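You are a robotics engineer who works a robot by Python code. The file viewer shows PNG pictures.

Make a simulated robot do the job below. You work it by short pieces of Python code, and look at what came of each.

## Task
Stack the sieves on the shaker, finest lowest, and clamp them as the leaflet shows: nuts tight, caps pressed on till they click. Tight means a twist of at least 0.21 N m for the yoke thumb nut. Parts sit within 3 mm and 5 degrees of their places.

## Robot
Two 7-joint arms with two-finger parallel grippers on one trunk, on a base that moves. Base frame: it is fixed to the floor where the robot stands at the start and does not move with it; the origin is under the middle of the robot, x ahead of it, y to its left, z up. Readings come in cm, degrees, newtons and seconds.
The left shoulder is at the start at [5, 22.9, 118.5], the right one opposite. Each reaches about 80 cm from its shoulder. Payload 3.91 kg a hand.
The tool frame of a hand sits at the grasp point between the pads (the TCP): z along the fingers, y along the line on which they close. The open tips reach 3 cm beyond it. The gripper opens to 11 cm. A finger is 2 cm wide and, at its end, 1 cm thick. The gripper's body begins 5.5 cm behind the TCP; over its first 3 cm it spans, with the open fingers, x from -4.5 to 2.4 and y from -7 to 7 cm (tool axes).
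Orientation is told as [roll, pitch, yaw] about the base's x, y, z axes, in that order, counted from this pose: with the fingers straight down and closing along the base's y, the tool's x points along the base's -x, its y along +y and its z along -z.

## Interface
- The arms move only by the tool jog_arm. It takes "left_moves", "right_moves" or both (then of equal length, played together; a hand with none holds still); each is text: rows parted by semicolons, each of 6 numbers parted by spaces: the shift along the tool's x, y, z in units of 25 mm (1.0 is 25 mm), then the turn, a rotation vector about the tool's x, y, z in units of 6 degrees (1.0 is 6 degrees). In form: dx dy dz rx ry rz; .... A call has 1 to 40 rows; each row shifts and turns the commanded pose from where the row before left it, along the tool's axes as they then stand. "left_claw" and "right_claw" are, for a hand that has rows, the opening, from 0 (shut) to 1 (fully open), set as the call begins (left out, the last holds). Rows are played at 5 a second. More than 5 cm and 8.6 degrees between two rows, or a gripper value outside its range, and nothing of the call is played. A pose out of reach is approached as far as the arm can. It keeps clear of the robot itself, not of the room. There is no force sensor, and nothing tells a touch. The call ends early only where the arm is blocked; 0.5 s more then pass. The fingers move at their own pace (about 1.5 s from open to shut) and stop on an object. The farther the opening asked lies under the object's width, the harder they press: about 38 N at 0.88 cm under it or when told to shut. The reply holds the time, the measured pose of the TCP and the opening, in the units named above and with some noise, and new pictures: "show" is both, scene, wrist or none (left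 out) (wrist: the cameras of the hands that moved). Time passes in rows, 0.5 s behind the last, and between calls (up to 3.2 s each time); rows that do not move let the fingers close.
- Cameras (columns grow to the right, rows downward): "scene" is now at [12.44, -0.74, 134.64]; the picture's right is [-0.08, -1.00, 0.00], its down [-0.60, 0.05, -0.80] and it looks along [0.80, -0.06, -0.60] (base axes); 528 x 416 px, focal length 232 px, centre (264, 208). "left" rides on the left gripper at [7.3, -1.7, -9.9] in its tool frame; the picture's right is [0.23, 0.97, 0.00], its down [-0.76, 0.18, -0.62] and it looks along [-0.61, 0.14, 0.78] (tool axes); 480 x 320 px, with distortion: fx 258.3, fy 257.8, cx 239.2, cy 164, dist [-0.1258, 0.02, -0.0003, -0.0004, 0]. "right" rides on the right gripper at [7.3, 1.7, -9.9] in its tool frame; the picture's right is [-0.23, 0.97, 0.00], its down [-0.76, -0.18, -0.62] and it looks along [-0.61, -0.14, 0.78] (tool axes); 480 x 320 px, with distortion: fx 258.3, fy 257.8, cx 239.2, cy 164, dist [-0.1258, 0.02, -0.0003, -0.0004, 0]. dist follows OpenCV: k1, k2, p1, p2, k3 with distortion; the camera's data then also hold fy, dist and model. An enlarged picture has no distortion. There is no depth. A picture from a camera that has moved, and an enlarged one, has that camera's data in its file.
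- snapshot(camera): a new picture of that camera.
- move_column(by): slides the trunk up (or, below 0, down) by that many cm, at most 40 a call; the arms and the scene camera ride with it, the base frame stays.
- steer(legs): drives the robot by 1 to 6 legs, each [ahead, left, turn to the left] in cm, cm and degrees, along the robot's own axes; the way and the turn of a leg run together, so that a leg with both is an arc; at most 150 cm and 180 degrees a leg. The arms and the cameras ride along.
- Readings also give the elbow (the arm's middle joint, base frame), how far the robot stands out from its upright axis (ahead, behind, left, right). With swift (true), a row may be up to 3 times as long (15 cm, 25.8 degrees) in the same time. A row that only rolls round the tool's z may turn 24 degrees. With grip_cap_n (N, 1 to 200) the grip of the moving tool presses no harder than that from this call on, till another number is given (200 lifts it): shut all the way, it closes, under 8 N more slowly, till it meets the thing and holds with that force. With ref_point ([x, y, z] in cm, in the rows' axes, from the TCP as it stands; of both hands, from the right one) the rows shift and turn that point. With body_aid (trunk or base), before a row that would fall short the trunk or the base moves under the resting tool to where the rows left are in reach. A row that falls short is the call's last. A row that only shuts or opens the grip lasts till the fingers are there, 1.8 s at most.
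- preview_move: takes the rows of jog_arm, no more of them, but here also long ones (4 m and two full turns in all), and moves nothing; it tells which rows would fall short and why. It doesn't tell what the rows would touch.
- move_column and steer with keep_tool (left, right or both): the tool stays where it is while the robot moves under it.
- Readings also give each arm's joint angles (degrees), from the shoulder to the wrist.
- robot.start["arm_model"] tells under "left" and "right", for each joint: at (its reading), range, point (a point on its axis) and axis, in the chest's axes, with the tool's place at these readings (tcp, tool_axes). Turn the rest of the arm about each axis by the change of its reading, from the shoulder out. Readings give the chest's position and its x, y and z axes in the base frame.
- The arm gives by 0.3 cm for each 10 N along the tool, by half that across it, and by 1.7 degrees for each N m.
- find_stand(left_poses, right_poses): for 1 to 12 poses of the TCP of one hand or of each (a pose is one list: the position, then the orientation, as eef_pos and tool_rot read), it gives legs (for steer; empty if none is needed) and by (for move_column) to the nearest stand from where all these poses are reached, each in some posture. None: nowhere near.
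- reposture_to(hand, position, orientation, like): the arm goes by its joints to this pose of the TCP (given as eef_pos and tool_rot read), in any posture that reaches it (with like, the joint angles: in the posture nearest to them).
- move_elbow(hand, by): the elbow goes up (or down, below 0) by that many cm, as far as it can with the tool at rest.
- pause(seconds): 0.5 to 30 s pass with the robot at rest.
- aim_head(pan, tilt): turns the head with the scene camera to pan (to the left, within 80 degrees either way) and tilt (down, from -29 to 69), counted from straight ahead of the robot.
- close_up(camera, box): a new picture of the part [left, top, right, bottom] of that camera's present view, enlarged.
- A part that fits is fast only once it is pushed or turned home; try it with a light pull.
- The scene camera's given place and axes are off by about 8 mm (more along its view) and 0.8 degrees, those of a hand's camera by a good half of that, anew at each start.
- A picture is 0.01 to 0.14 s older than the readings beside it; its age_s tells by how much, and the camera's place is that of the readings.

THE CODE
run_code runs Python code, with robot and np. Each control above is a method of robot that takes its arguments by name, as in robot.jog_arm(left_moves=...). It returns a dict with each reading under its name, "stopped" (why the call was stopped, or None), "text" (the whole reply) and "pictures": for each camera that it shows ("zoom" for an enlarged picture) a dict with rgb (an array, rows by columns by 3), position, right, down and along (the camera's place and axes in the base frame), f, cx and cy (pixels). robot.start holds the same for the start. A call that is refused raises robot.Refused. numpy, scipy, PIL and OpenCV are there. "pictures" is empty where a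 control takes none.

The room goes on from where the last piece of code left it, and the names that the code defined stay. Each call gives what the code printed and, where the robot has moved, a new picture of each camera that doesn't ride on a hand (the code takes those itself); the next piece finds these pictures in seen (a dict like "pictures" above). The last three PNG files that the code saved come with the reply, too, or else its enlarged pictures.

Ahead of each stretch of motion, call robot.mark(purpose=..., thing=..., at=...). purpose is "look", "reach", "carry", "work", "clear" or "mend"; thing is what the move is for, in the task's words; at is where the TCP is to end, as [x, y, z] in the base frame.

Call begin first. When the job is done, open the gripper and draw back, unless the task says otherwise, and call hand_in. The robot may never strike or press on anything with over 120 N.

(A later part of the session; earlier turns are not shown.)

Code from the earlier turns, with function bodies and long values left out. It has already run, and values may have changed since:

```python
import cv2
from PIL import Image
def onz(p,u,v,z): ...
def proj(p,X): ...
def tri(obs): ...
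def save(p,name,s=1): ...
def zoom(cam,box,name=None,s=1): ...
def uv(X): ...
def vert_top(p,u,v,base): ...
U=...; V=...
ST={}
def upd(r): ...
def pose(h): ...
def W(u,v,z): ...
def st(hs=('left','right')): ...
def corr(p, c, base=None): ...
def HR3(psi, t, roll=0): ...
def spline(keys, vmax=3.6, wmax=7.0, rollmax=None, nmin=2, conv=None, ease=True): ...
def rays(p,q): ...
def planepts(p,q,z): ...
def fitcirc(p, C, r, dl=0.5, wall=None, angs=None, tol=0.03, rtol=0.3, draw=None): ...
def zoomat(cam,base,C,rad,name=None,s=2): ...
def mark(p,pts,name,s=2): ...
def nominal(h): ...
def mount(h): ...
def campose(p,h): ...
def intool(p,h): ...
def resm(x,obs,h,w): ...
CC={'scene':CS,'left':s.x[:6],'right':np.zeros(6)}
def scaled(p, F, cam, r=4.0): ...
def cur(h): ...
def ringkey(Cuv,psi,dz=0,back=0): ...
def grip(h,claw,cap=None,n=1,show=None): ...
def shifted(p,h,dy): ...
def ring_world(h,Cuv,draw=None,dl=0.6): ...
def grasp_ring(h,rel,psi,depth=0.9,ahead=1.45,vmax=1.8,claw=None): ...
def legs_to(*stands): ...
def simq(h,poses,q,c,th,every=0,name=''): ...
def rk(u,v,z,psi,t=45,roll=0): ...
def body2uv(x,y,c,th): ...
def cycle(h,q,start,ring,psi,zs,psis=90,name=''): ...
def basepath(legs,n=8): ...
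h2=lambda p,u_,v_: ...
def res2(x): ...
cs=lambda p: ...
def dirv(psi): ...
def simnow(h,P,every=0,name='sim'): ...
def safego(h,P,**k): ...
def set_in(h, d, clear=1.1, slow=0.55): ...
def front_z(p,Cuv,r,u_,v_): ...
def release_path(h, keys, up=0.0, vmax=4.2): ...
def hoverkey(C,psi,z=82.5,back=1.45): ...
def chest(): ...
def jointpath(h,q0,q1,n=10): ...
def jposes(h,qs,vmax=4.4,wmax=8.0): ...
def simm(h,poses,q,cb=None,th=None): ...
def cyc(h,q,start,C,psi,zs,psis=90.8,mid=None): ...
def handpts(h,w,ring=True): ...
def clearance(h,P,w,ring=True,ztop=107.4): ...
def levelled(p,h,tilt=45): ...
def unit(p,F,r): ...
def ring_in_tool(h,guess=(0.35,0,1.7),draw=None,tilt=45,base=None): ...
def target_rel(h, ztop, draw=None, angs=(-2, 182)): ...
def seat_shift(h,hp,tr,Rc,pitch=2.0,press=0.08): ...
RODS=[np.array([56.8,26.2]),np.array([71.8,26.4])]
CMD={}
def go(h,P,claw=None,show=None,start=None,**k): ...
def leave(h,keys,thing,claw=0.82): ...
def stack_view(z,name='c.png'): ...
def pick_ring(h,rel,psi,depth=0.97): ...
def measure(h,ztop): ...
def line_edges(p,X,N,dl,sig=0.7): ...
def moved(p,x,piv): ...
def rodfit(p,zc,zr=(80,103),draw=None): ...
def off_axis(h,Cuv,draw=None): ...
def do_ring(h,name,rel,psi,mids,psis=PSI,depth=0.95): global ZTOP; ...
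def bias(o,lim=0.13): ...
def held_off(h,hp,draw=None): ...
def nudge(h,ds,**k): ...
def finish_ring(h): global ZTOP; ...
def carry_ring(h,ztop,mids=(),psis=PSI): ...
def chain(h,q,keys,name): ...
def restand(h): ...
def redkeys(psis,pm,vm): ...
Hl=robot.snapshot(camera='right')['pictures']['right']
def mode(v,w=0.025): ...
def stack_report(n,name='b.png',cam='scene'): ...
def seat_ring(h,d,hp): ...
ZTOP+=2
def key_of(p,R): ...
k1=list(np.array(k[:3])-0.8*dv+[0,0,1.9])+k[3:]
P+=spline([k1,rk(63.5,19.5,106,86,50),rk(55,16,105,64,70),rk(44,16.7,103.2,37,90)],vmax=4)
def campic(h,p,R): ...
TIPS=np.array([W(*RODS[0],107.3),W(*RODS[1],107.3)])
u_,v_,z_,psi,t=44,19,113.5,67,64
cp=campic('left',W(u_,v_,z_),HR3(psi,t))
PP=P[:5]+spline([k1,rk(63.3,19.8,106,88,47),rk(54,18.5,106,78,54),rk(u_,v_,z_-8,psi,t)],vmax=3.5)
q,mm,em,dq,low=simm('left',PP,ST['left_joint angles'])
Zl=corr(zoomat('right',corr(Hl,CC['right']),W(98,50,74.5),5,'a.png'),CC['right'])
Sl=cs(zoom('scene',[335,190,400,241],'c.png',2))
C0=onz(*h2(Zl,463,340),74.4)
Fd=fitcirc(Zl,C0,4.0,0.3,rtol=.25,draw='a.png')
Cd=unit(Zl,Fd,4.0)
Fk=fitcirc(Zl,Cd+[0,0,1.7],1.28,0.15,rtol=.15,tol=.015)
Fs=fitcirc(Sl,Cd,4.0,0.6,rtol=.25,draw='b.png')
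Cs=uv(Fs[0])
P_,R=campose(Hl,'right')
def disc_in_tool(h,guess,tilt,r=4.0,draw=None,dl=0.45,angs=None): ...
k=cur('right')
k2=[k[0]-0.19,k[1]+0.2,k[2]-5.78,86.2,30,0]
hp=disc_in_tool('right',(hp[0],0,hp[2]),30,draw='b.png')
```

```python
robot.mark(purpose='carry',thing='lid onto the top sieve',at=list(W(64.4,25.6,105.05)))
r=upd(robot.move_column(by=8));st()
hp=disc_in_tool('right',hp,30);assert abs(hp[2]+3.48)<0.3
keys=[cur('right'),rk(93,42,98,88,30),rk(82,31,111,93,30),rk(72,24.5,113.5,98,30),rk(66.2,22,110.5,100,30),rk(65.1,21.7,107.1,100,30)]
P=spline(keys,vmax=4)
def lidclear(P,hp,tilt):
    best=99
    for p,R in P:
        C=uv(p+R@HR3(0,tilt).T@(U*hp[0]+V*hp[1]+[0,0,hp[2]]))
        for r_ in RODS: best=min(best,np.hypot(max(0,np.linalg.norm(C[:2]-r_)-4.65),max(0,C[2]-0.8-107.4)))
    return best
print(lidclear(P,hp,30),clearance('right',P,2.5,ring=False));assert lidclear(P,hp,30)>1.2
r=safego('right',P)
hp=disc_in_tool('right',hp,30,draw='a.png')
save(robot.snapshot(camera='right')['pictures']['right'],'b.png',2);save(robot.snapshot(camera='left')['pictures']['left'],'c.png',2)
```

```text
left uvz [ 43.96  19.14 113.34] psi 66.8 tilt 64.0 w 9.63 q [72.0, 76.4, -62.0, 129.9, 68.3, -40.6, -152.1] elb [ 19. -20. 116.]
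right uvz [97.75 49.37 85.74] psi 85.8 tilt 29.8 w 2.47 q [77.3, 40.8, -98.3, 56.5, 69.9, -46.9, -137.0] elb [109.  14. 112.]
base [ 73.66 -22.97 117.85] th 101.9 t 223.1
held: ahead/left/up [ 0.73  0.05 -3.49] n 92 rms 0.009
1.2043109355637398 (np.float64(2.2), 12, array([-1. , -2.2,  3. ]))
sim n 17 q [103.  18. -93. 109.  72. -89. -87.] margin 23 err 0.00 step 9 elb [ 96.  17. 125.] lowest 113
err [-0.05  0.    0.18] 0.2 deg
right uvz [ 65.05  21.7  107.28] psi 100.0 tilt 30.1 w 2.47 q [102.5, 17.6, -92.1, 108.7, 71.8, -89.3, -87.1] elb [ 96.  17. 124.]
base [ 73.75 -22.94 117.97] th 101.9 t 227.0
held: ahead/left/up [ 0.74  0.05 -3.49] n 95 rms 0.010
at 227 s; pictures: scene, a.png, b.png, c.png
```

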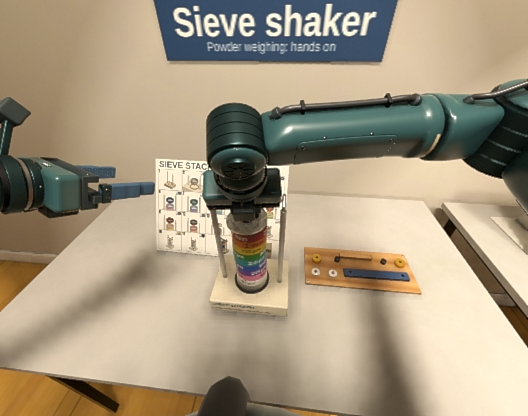

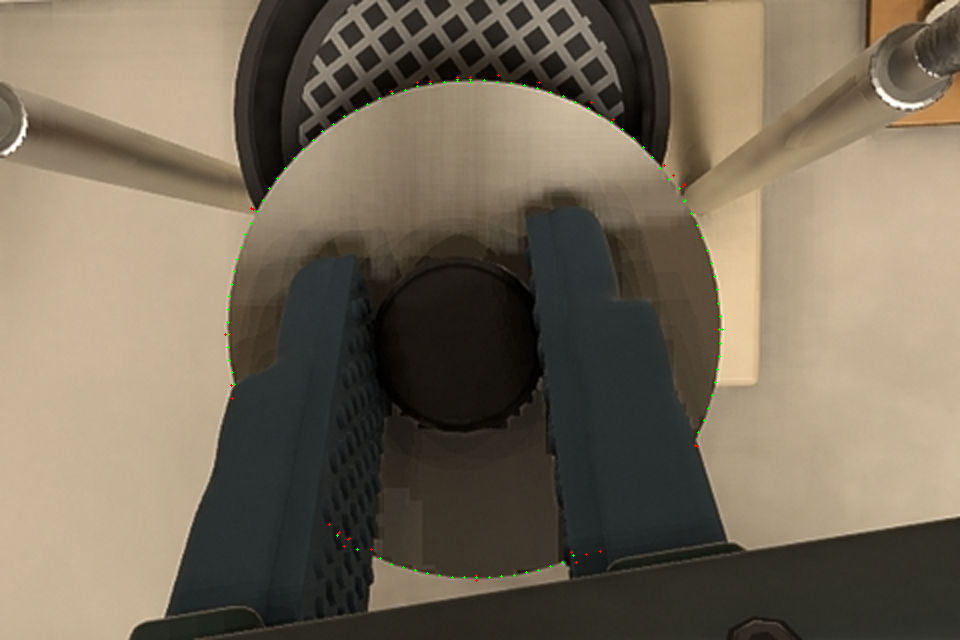

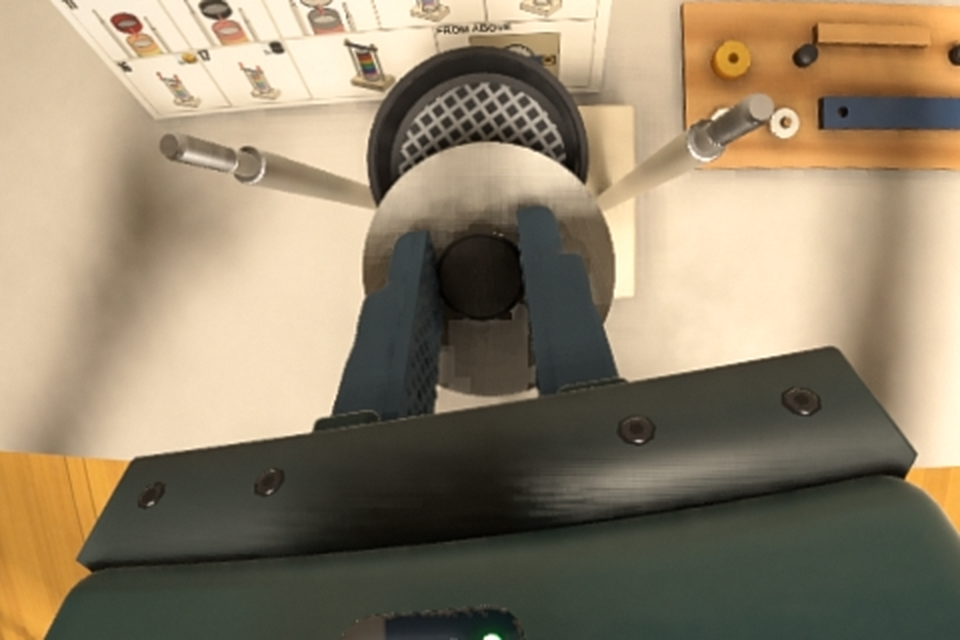

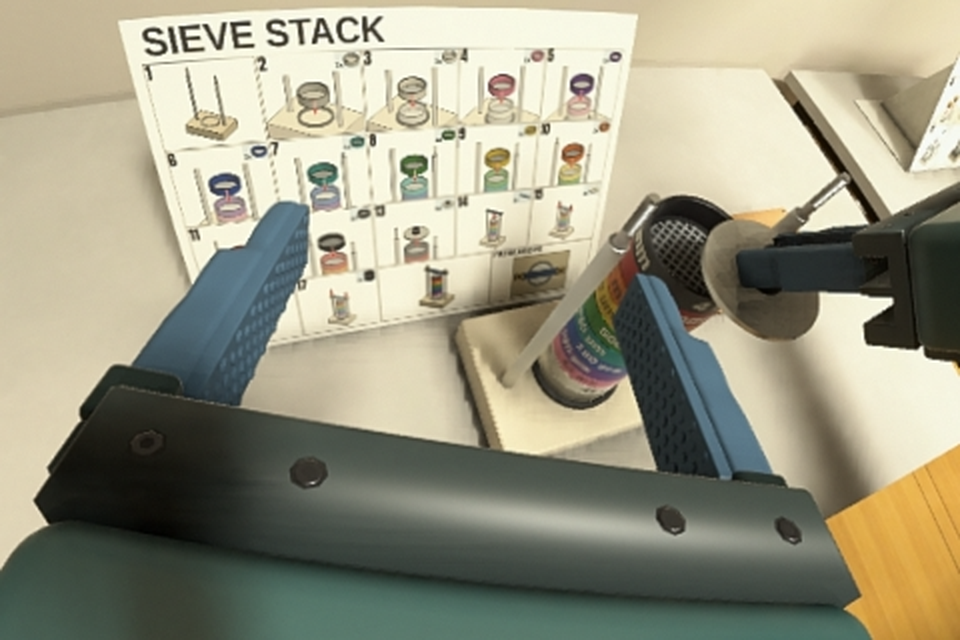

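```python
Rt1=corr(zoom('right',[70,50,150,103]),CC['right']);Rt2=corr(zoom('right',[325,35,405,88],'c.png',2),CC['right'])
tr,Rc=target_rel('right',ZTOP,draw='a.png')
held=Rc@HR3(0,30).T@(U*hp[0]+V*hp[1]+[0,0,hp[2]]);held=np.array([held@U,held@V,held[2]]);d=tr+[0,0,0.3+0.06]-held;print(d)
B=robot.snapshot(camera='right')['pictures']['right'];C=uv(campose(B,'right')[0])+tr;o=off_axis('right',C)
assert abs(C[2]-ZTOP)<0.3
r=safego('right',set_in('right',d+bias(o,0.05)))
hp2=disc_in_tool('right',hp,30);print('disc at',cur('right')[2]+hp2[2])
g=zoom('left',[300,80,420,160],'b.png',2)
```

```text
target at given z [ 64.32  26.37 101.27] r 3.952 by size [ 64.29  26.41 101.05] n 104 rms 0.009 tcp [ 65.03  21.78 107.18]
[-0.56  3.92 -2.28]
rodfit du,dv 0.09 -0.14 rot [-0.22 -0.46  0.07] r 0.624 inl [55, 55, 72, 75] 156
off the rods axis [ 0.08 -0.03]
sim n 9 q [100.  17. -94. 102.  69. -85. -92.] margin 26 err 0.02 step 2 elb [ 96.  17. 123.] lowest 123
err [ 0.14 -0.17  0.01] 0.1 deg
right uvz [ 64.59  25.49 105.01] psi 99.9 tilt 30.1 w 2.47 q [99.5, 17.2, -94.1, 101.7, 68.5, -85.1, -92.4] elb [ 96.  17. 123.]
base [ 73.76 -22.96 117.97] th 101.9 t 229.1
held: ahead/left/up [ 0.73  0.05 -3.5 ] n 93 rms 0.008
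disc at 101.50727056644816
at 229 s; pictures: scene, c.png, a.png, b.png
```

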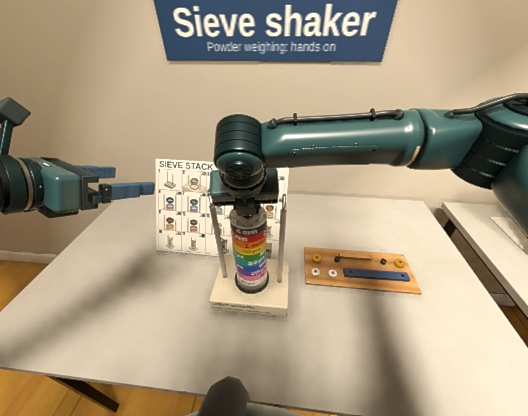

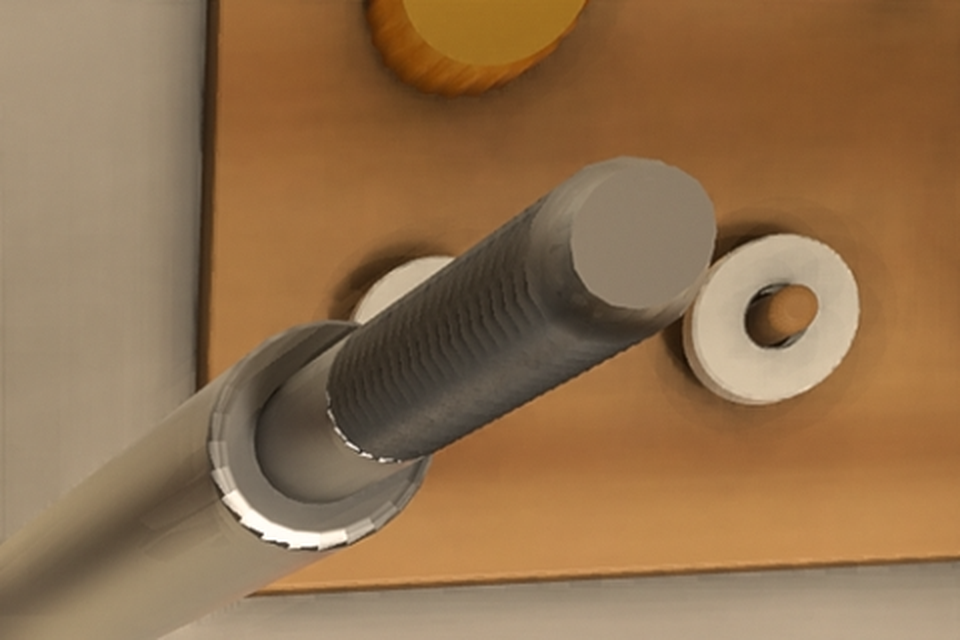

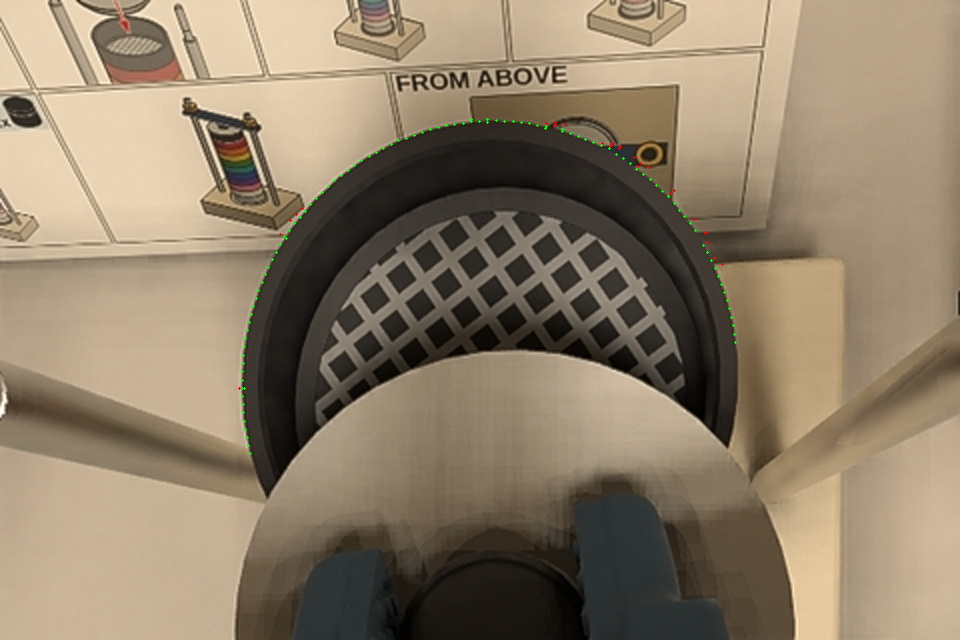

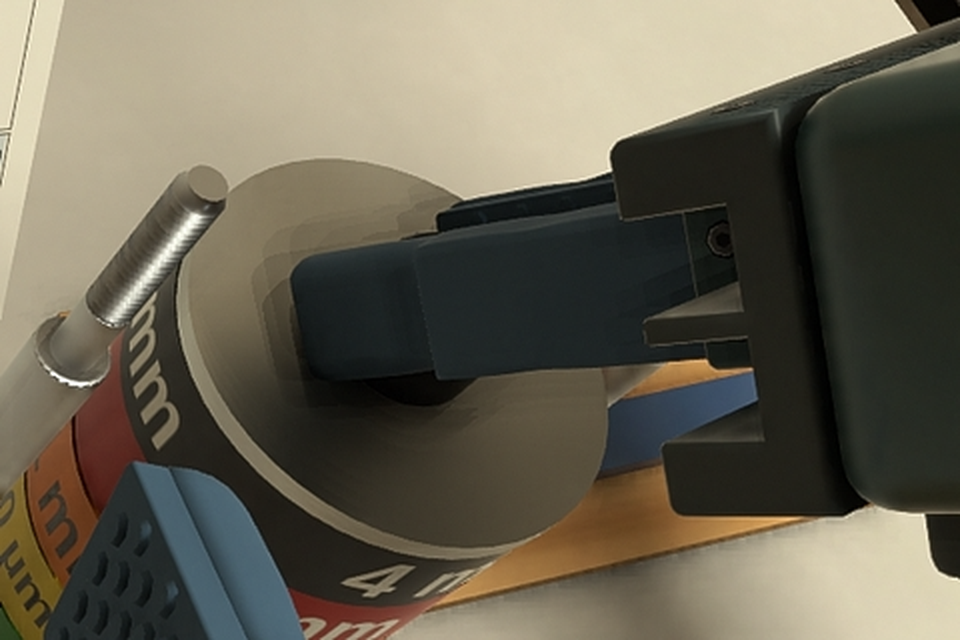

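```python
o=held_off('right',hp2);o_=stack_report(10)
Ty=cs(zoom('scene',[300,235,425,300],'a.png',2))
k=key_of(*CMD['right'])
for psi in(1.4,181.4):
    sg=1 if psi<90 else -1
    keys=[k,[k[0],k[1]-0.2,k[2]+3]+k[3:],rk(68,24,113,100+(psi-100)*.1,26),rk(84,27,110,100+(psi-100)*.55,12),rk(99.5+2.5*sg,34.2,88,psi,0),rk(99.5+2.5*sg,34.2,82.5,psi,0)]
    q,mm,em,dq,low=simm('right',spline(keys,vmax=4),ST['right_joint angles']);print(psi,q.round(0),mm,em,dq)
    keys=[rk(99.5,34.2,77.7,psi,0),rk(99.5,34.2,85,psi,0),rk(88,29,108,psi,0),rk(76,26.5,114,psi,0),rk(64.3,26.3,112,psi,0),rk(64.3,26.3,106.4,psi,0)]
    q,mm,em,dq,low=simm('right',spline(keys,vmax=4),q);print('  place',q.round(0),mm,em,dq)
```

```text
rodfit du,dv 0.20 -0.02 rot [-0.35 -0.21 -0.07] r 0.630 inl [57, 37, 82, 96] 167
off the rods axis [ 0.38 -1.02]
rodfit du,dv 0.24 0.14 rot [0.03 0.13 0.05] r 0.643 inl [92, 79, 79, 79] 241
right [ 0.08  0.09  0.14 -0.04 -0.04 -0.14 -0.07 -0.01  0.04  0.12  0.06] 
back  [ nan 0.1  0.16 0.16 0.1  0.05 0.1  0.07 0.08 0.1  0.13] 
n [ 849 1231  434  714 1021 1528 1487  859  955 1079 1063]
1.4 [ 74.  55. -96.  75.  86. -69. -59.] 11.066542657667284 0.018782252557904014 5.7756809768160196
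  place [ 99.  11. -89.  75.  98. -95. -15.] 11.301192746679433 0.016349248523481963 6.654702077382511
181.4 [ 103.   42. -147.   99.   60.  -38. -172.] 0.0 12.087444623899573 20.704210338478973
  place [ 104.   14.  -95.   89.   95.  -86. -172.] 0.0 11.387931841665832 41.164830474069234
at 229 s; pictures: b.png, a.png
```

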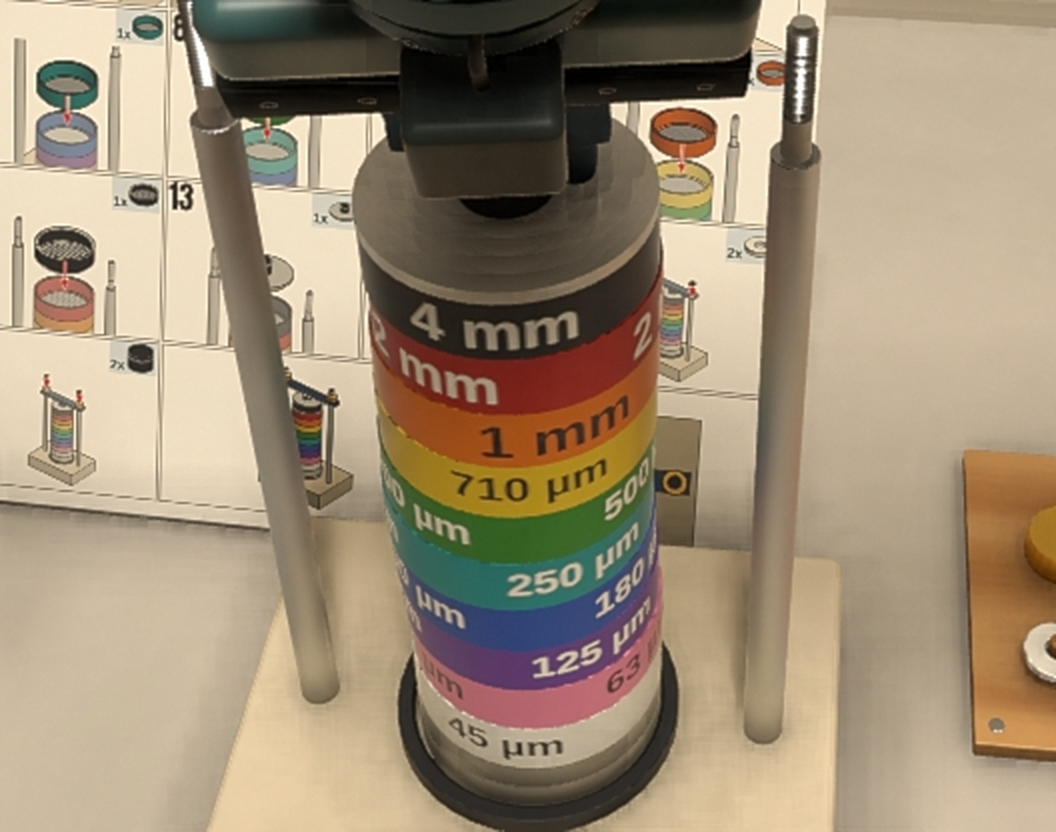

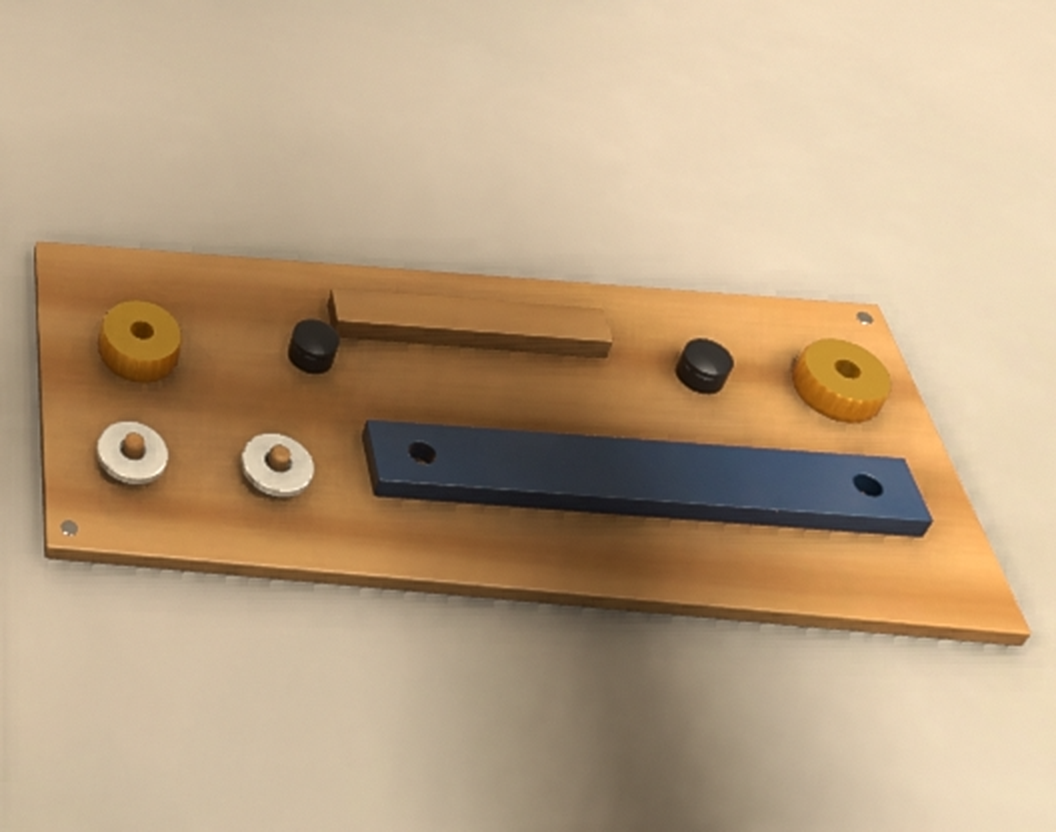

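```python
def quiet_exit(h,keys,claw,thing,vmax=4,rise=(0.3,1.1,2.2),wait=2,w=None):
    p,R=CMD[h];k=key_of(p,R);P=[(p,R)]*wait+[(p+[0,0,z],R) for z in rise];k[2]+=rise[-1]
    P+=spline([k]+keys,vmax=vmax);cl=clearance(h,P[wait+len(rise):],w or claw*11,ring=False);print('rod clearance',cl)
    robot.mark(purpose='clear',thing=thing,at=list(W(*k[:3])));return P
psi=1.4
P=quiet_exit('right',[rk(65.5,24.8,111,99,29),rk(70,24,114,88,25),rk(85,27,109,46,12),rk(101,34,89,psi+4,1),rk(102,34.2,83,psi,0)],0.42,'lid')
robot.mark(purpose='reach',thing='yoke (after letting go of the lid)',at=list(W(102,34.2,83)))
r=safego('right',P,claw=0.42,start=CMD['right'],show='wrist');Hy=r['pictures']['right'];save(Hy,'a.png',2)
o_=stack_report(10)
```

```text
rod clearance (np.float64(2.1), 2, array([-1. ,  3.3,  3. ]))
sim n 25 q [ 75.  56. -97.  76.  86. -69. -59.] margin 12 err 0.02 step 5 elb [115.  10. 113.] lowest 113
err [-0.11 -0.18 -0.18] 0.3 deg
right uvz [101.89  34.02  82.82] psi -133.9 tilt 0.1 w 4.66 q [75.4, 55.9, -97.9, 75.8, 86.8, -68.6, -58.4] elb [115.   9. 112.]
base [ 73.65 -23.08 117.88] th 101.9 t 234.8
rodfit du,dv 0.25 0.13 rot [0.1  0.14 0.08] r 0.643 inl [92, 81, 73, 82] 257
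right [ 0.08  0.11  0.14 -0.05 -0.08 -0.14 -0.06  0.    0.05  0.14  0.08] 
back  [ nan 0.1  0.17 0.15 0.1  0.03 0.09 0.05 0.05 0.07 0.1 ] 
n [ 864 1389  897  983 1649 1195  808  913 1111 1006  975]
at 235 s; pictures: scene, a.png, b.png
```

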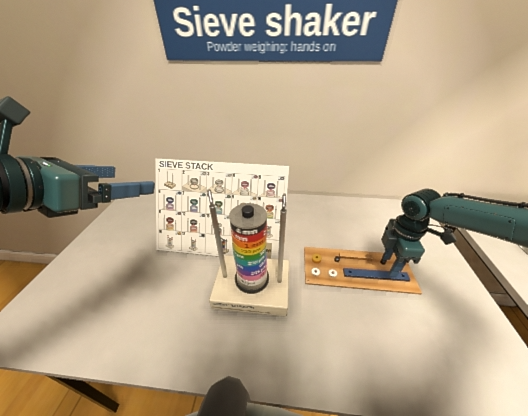

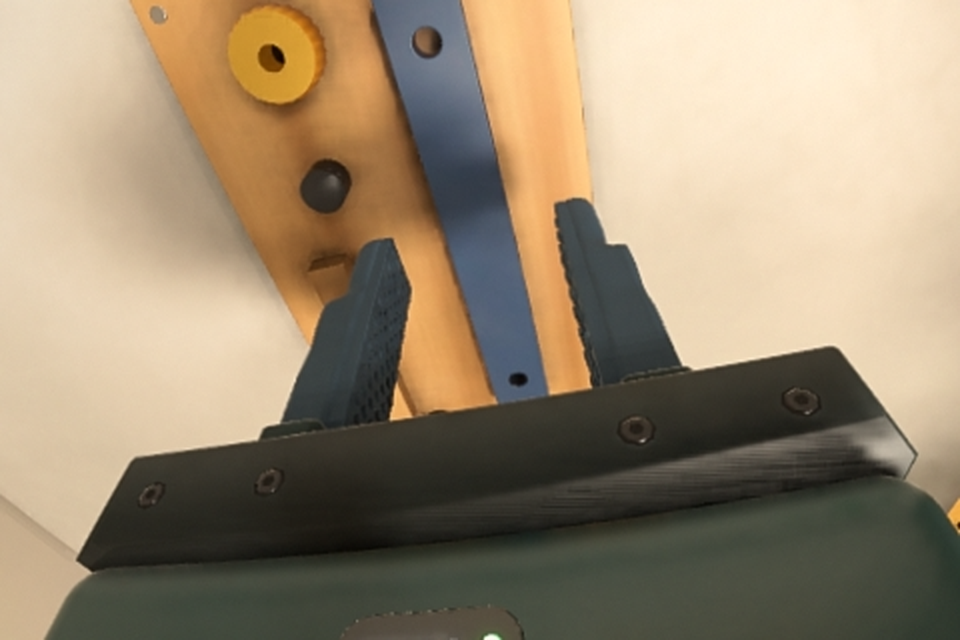

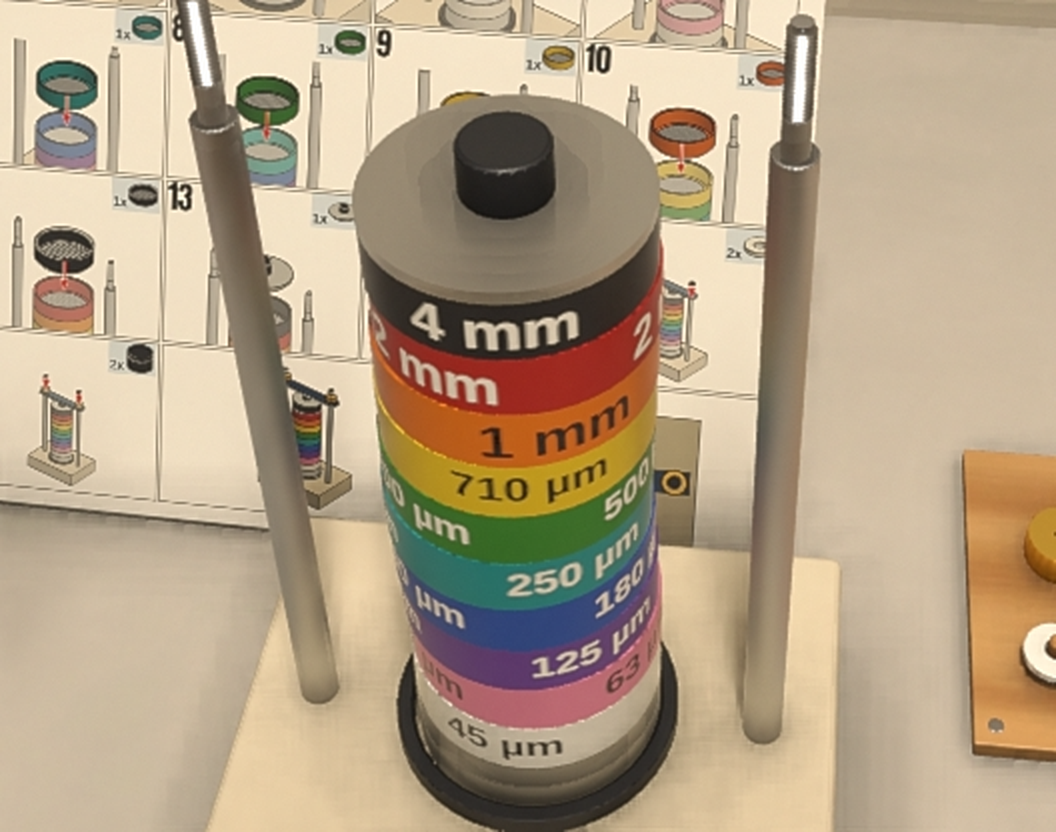

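```python
Hyc=corr(Hy,CC['right'])
y1_=corr(zoom('right',[174,0,254,53],'a.png',2),CC['right']);y2_=corr(zoom('right',[220,163,300,216],'b.png',2),CC['right']);y3_=corr(zoom('right',[95,0,215,115],'c.png',2),CC['right'])
zy=75.55
FR=fitcirc(y1_,onz(*h2(Hyc,427,42),zy),0.48,0.14,tol=.01,rtol=.1);FL=fitcirc(y2_,onz(*h2(Hyc,518,379),zy),0.48,0.14,tol=.012,rtol=.1)
print(uv(FR[0]),FR[1],FR[2]['n'],uv(FL[0]),FL[1],FL[2]['n'],np.linalg.norm(FR[0]-FL[0]))
print('scene',uv(onz(*h2(Ty,868,485),zy)),uv(onz(*h2(Ty,422,452),zy)),'tcp',uv(campose(Hy,'right')[0]))
print('tri',uv(tri([h2(Ty,868,485),(y1_,*proj(y1_,FR[0]))])[0]),uv(tri([h2(Ty,422,452),(y2_,*proj(y2_,FL[0]))])[0]))
c1=onz(*h2(Ty,932,520),zy);print('corner',uv(c1),uv(onz(*h2(Ty,905,459),zy)),'bottom',uv(vert_top(*h2(Ty,923,536),c1)))
print('tray screw',uv(tri([h2(Ty,864,318),h2(Hyc,158,14)])[0]),'nut2',uv(tri([h2(Ty,848,369),h2(Hyc,272,57)])[0]),'cap2',uv(tri([h2(Ty,707,354),h2(Hyc,323,186)])[0]))
```

```text
[107.21  34.46  75.55] 0.4673671688713751 128 [92.41 34.05 75.55] 0.4610480189349416 121 14.811097457649664
scene [107.26  34.34  75.55] [92.19 33.98 75.55] tcp [102.07  33.91  82.73]
tri [107.25  34.42  75.51] [92.25 34.08 75.4 ]
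corner [108.93  33.12  75.55] [108.91  35.6   75.55] bottom [108.96  33.1   74.66]
tray screw [110.25  42.9   74.62] nut2 [108.04  39.2   75.88] cap2 [103.38  39.48  75.51]
at 235 s; pictures: a.png, b.png, c.png
```

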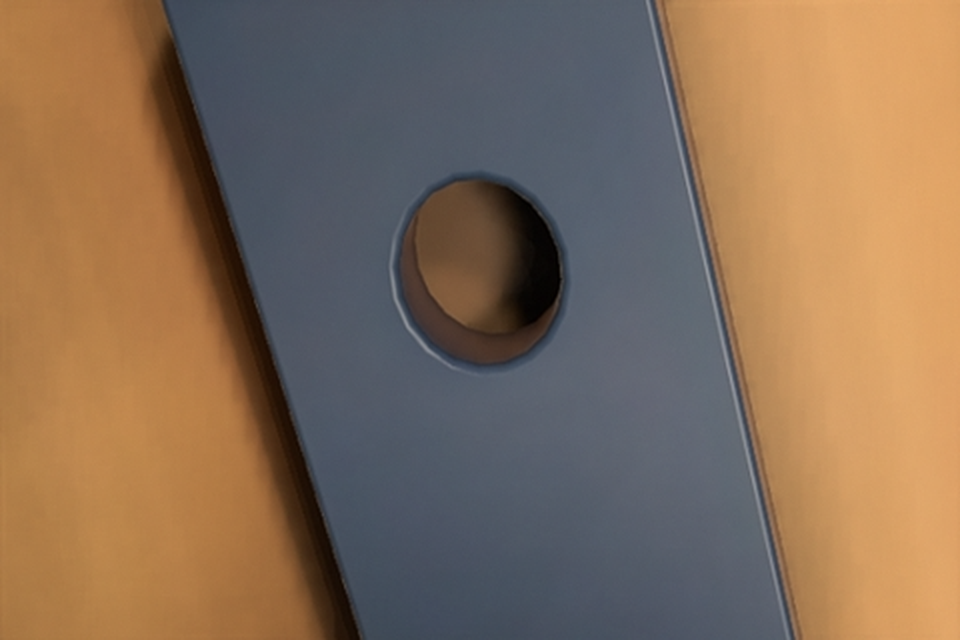

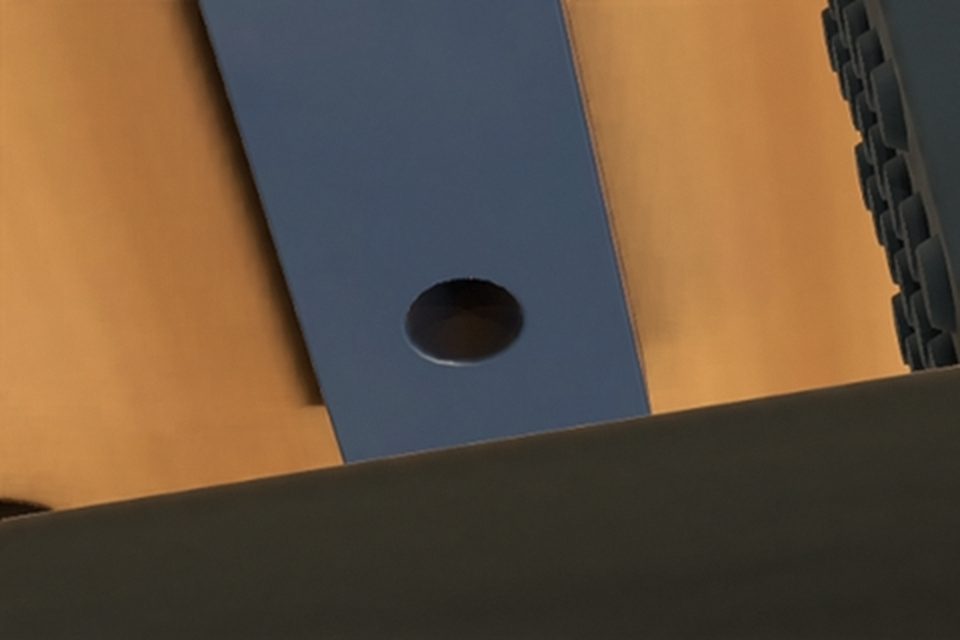

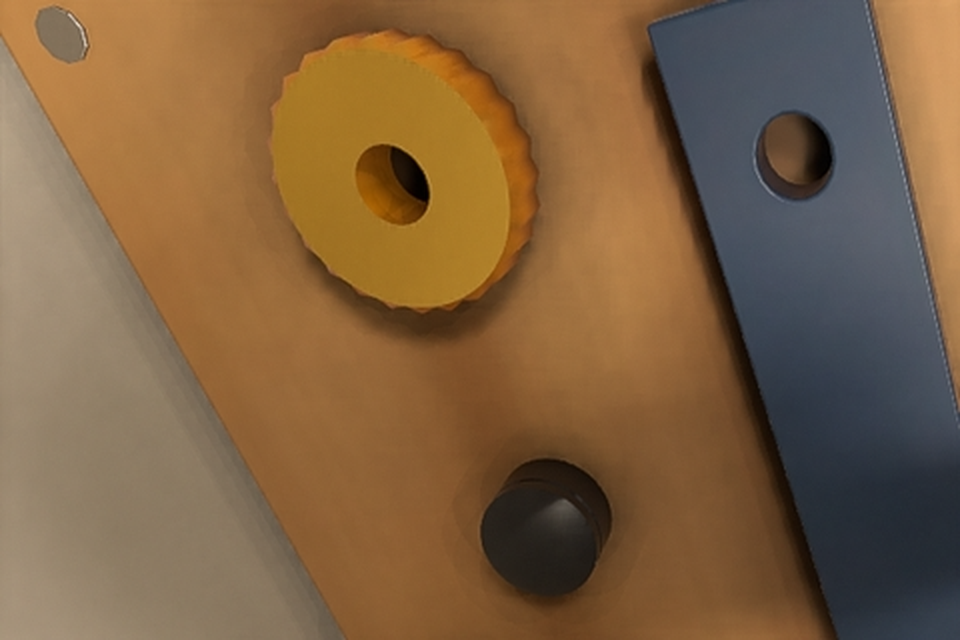

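```python
robot.mark(purpose='reach',thing='yoke',at=list(W(99.7,34.25,77.6)))
k=key_of(*pose('right'));print(k,key_of(*campose(Hy,'right')))
T=[k[0]-2.34,k[1]+0.33,k[2]-5.13,1.5,0,0]
r=safego('right',spline([k[:3]+[k[3],0,0],[T[0]+0.1,T[1],T[2]+2.2,1.5,0,0],T],vmax=1.5),show='wrist');save(r['pictures']['right'],'a.png',2)
g=zoom('scene',[350,235,430,298],'b.png',2)
```

```text
[np.float64(101.89216487318838), np.float64(34.01989619994442), np.float64(82.82), np.float64(1.1399999999999935), np.float64(0.14142132034280472), np.float64(-2.6326615580090553e-15)] [np.float64(102.07209987329585), np.float64(33.90644111995867), np.float64(82.72666055507935), np.float64(1.1422470753933922), np.float64(0.22569329993606277), np.float64(-8.60947812372264e-17)]
sim n 7 q [ 70.  49. -99.  69.  86. -63. -58.] margin 46 err 0.02 step 2 elb [113.  11. 110.] lowest 110
err [0.09 0.01 0.12] 0.4 deg
right uvz [99.64 34.36 77.81] psi 125.2 tilt 0.4 w 4.66 q [69.8, 49.6, -97.8, 69.5, 85.2, -63.5, -58.1] elb [113.  11. 110.]
base [ 73.65 -23.13 117.88] th 101.9 t 236.4
at 236 s; pictures: scene, a.png, b.png
```

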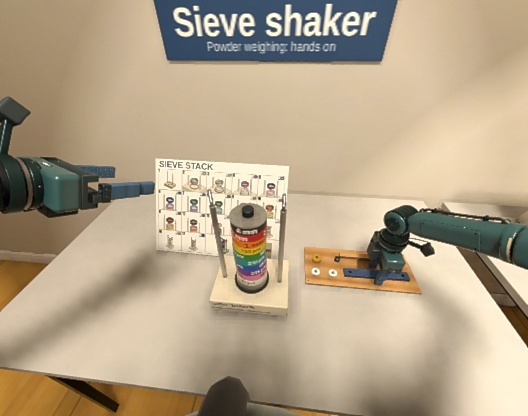

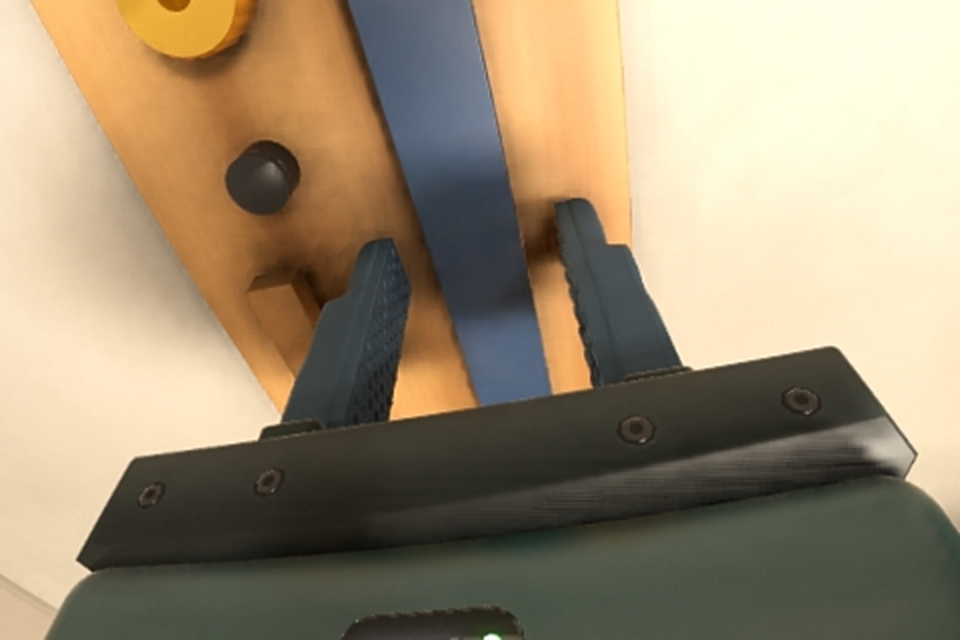

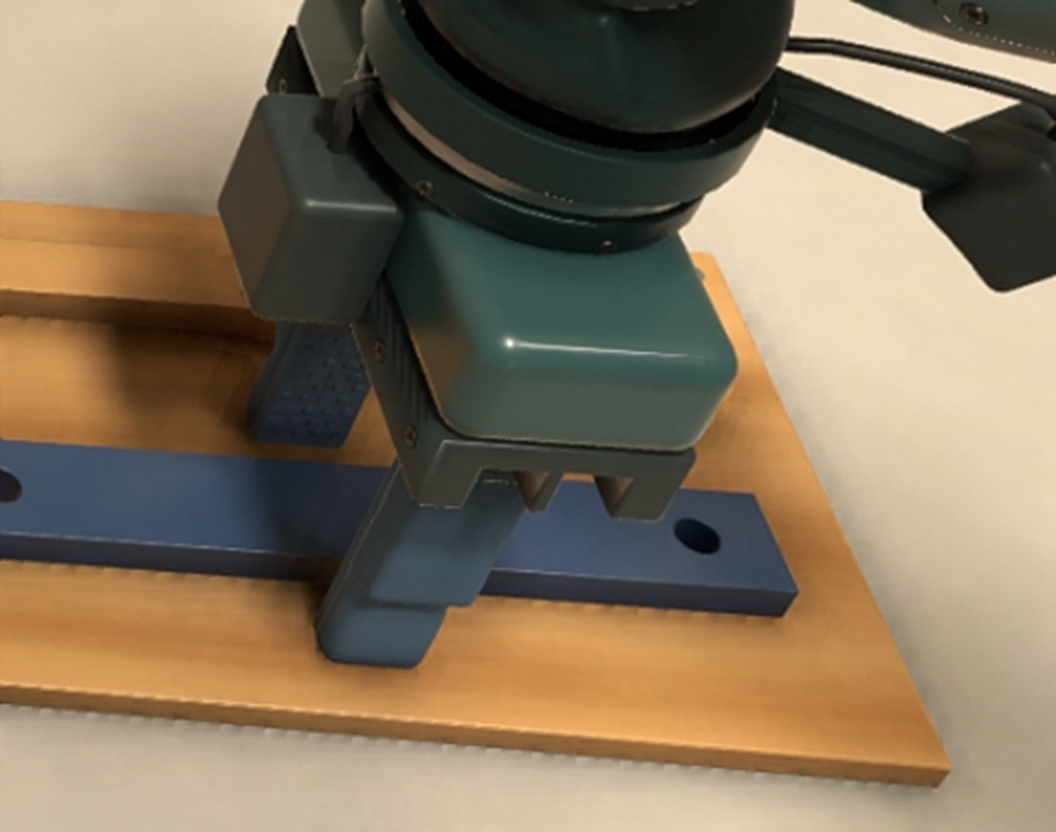

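```python
def barfit(p,C,ang,w,ss,dl=0.3,draw=None):
    D=U*np.cos(np.radians(ang))+V*np.sin(np.radians(ang));N=np.array([-D[1],D[0],0]);out=[];allq=[]
    for sg in(-1,1):
        q=line_edges(p,C+sg*w/2*N+np.array(ss)[:,None]*D,N,dl);X=planepts(p,q,C[2])-C;s_,t_=X@D,X@N;best=(0,)
        for b_ in np.linspace(-.06,.06,61):
            a_=mode(t_-b_*s_,0.012);n=np.exp(-((t_-a_-b_*s_)/.012)**2).sum()
            if n>best[0]: best=(n,a_,b_)
        m=abs(t_-best[1]-best[2]*s_)<.025;b_,a_=np.polyfit(s_[m],t_[m],1);out.append((a_,b_,m.sum()));allq+=list(zip(q,m))
    if draw:
        im=cv2.resize(p['rgb'],None,fx=2,fy=2,interpolation=cv2.INTER_CUBIC)
        for (a_,b_),k in allq: cv2.circle(im,(int(2*a_+1),int(2*b_+1)),1,(0,255,0) if k else (255,0,0),-1)
        Image.fromarray(im).save(draw)
    (a0,b0,n0),(a1,b1,n1)=out;return dict(off=(a0+a1)/2,w=a1-a0,yaw=ang+np.degrees((b0+b1)/2),taper=b1-b0,n=(n0,n1))
f0=barfit(Hyc,W(99.73,34.24,75.37),1.5,2.6,np.linspace(-7,7,80));print(f0);WB=f0['w']
def bar_in_tool(zg=-2.3,draw=None):
    Z=levelled(zoom('right',[120,0,400,187]),'right',0);f=barfit(Z,np.array([0,0,zg]),0,WB,np.linspace(-4,5,80),dl=.4,draw=draw);o=Z['position'];k=WB/f['w']
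    z=o[2]+(zg-o[2])*k;y=o@V+(f['off']-o@V)*k;pitch=np.degrees(f['taper']/f['w']*(o[2]-z))
    print('bar top %.2f left %.2f yaw %.2f pitch %.2f'%(z,y,f['yaw'],pitch),f['n']);return z,y,f['yaw'],pitch
b_=bar_in_tool(draw='a.png')
```

```text
{'off': np.float64(0.02191792951753513), 'w': np.float64(2.619796981330071), 'yaw': np.float64(1.4908590951879879), 'taper': np.float64(0.0005175944822973606), 'n': (np.int64(68), np.int64(71))}
bar top -2.45 left 0.03 yaw -0.21 pitch 0.81 (np.int64(63), np.int64(80))
at 236 s; pictures: a.png
```

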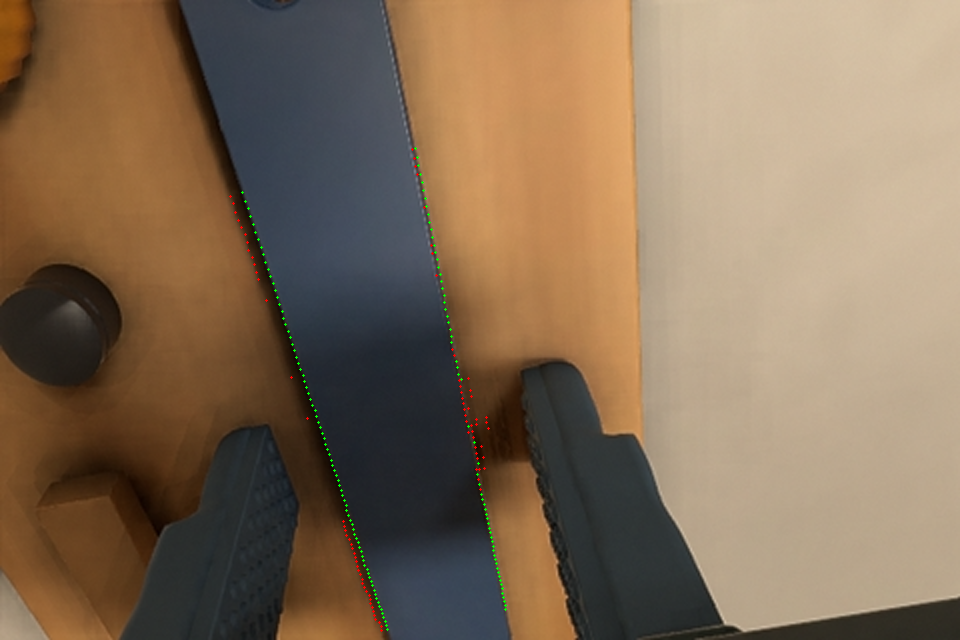

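```python
nudge('right',[(0,0,-0.25),(0,0,-0.25),(0,0,-0.25)],claw=0.1)
b_=bar_in_tool()
robot.mark(purpose='carry',thing='yoke onto the two rods',at=list(W(64.3,26.3,106.4)))
nudge('right',[(0,0,0.12),(0,0,0.5),(0,0,1.2),(0,0,2.0)])
b_=bar_in_tool(draw='a.png');g=zoom('scene',[340,230,420,293],'b.png',2)
```

```text
err [ 0.06 -0.18  0.42] 0.3 deg
right uvz [99.61 34.17 77.86] psi 46.7 tilt 0.1 w 2.53 q [69.8, 49.5, -97.8, 69.5, 85.3, -63.8, -58.1] elb [113.  11. 110.]
base [ 73.67 -23.07 117.84] th 101.9 t 237.1
bar top -2.50 left 0.06 yaw -0.25 pitch 2.22 (np.int64(40), np.int64(71))
err [ 0.06 -0.04  0.04] 0.3 deg
right uvz [99.61 34.31 79.48] psi 110.1 tilt 0.3 w 2.53 q [71.3, 51.0, -97.1, 71.9, 85.0, -65.5, -57.3] elb [113.  10. 111.]
base [ 73.72 -22.97 117.91] th 101.9 t 238.3
bar top -2.65 left 0.10 yaw -0.41 pitch 3.27 (np.int64(39), np.int64(70))
at 238 s; pictures: scene, a.png, b.png
```

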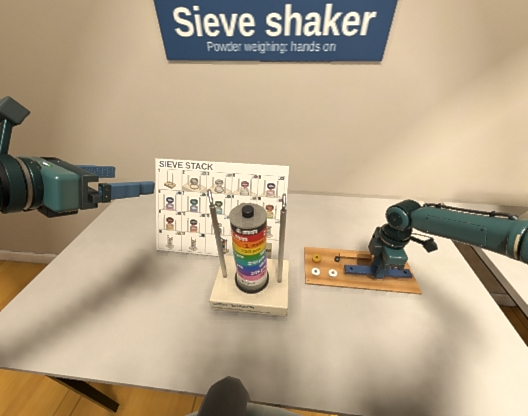

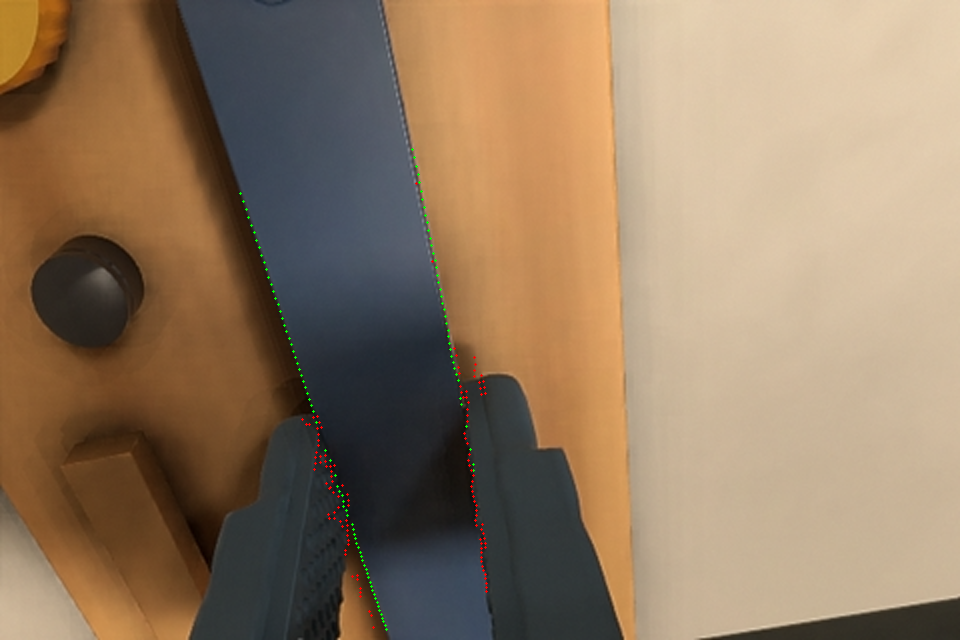

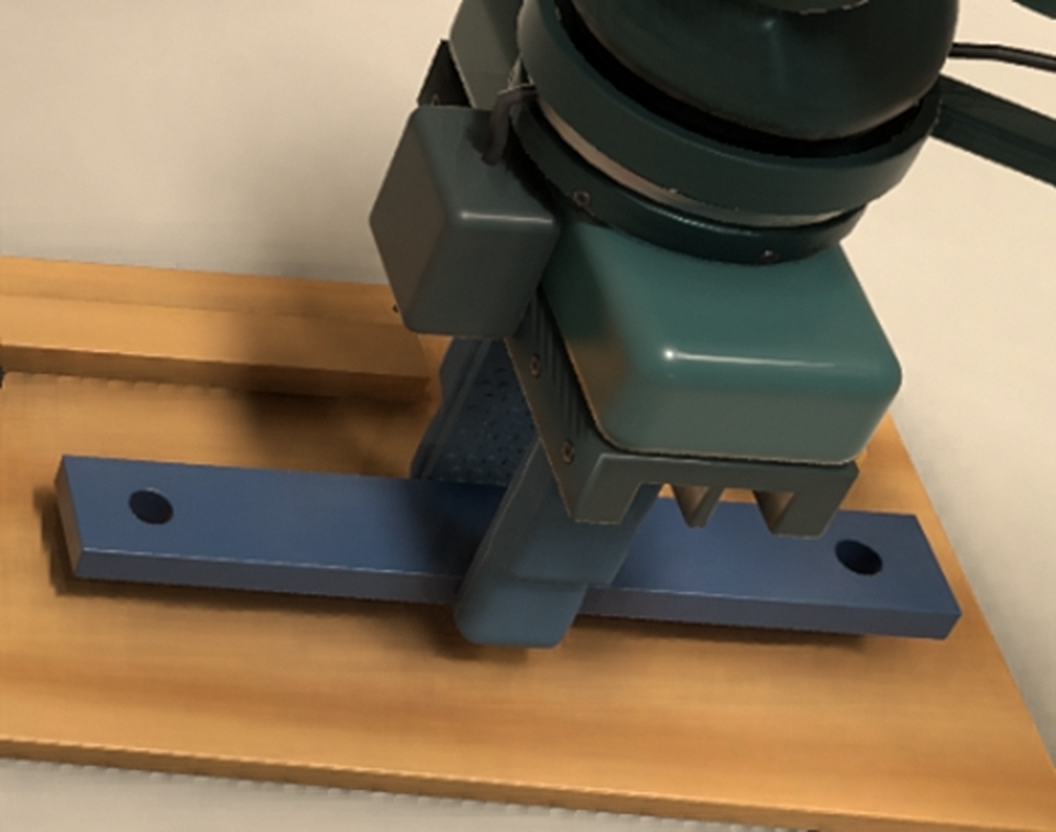

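```python
k=key_of(*CMD['right'])
P=spline([k[:3]+[1.5,0,0],rk(99,33.8,86,1.5,0),rk(91,30.5,104,1.3,0),rk(82,28,113.5,1,0),rk(69,26.5,114.2,0.8,0),rk(64.3,26.3,112.2,0.8,0)],vmax=3.6)
def barclear(P):
    best=99
    for p,R in P:
        C=uv(p)
        for r_ in RODS: best=min(best,np.hypot(max(0,abs(C[0]-r_[0])-9.7),max(0,C[2]-3.3-107.4)))
    return best
print(barclear(P));assert barclear(P)>1.3
r=safego('right',P,start=CMD['right'])
b_=bar_in_tool()
def views(pts,names=('a.png','b.png'),pad=12):
    out=[]
    for cam,nm in zip(('scene','left'),names):
        base=corr(robot.snapshot(camera=cam)['pictures'][cam],CC[cam]);q=proj(base,np.array(pts));Hh,Ww=base['rgb'].shape[:2];lo,hi=q.min(0)-pad,q.max(0)+pad;c=(lo+hi)/2
        hw=max((hi-lo)[0]/2,(hi-lo)[1]/2*Ww/Hh,Ww/12);hh=hw*Hh/Ww;c=np.clip(c,[hw,hh],[Ww-hw,Hh-hh]);out.append(corr(zoom(cam,[c[0]-hw,c[1]-hh,c[0]+hw,c[1]+hh],nm,2),CC[cam]))
    return out
Vs,Vl=views(np.vstack([TIPS+[0,0,2.5],TIPS-[0,0,2]]))
```

```text
1.5
sim n 19 q [ 104.   10.  -86.   71.  101. -100.  -16.] margin 11 err 0.01 step 6 elb [ 92.  17. 125.] lowest 111
err [ 0.25 -0.14 -0.08] 0.4 deg
right uvz [ 64.55  26.16 112.12] psi 57.0 tilt 0.4 w 2.53 q [104.4, 10.0, -86.6, 71.8, 101.5, -99.9, -15.8] elb [ 93.  17. 126.]
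base [ 73.71 -22.97 117.86] th 101.9 t 242.6
bar top -2.41 left 0.04 yaw -0.06 pitch 0.93 (np.int64(30), np.int64(60))
at 243 s; pictures: scene, a.png, b.png
```

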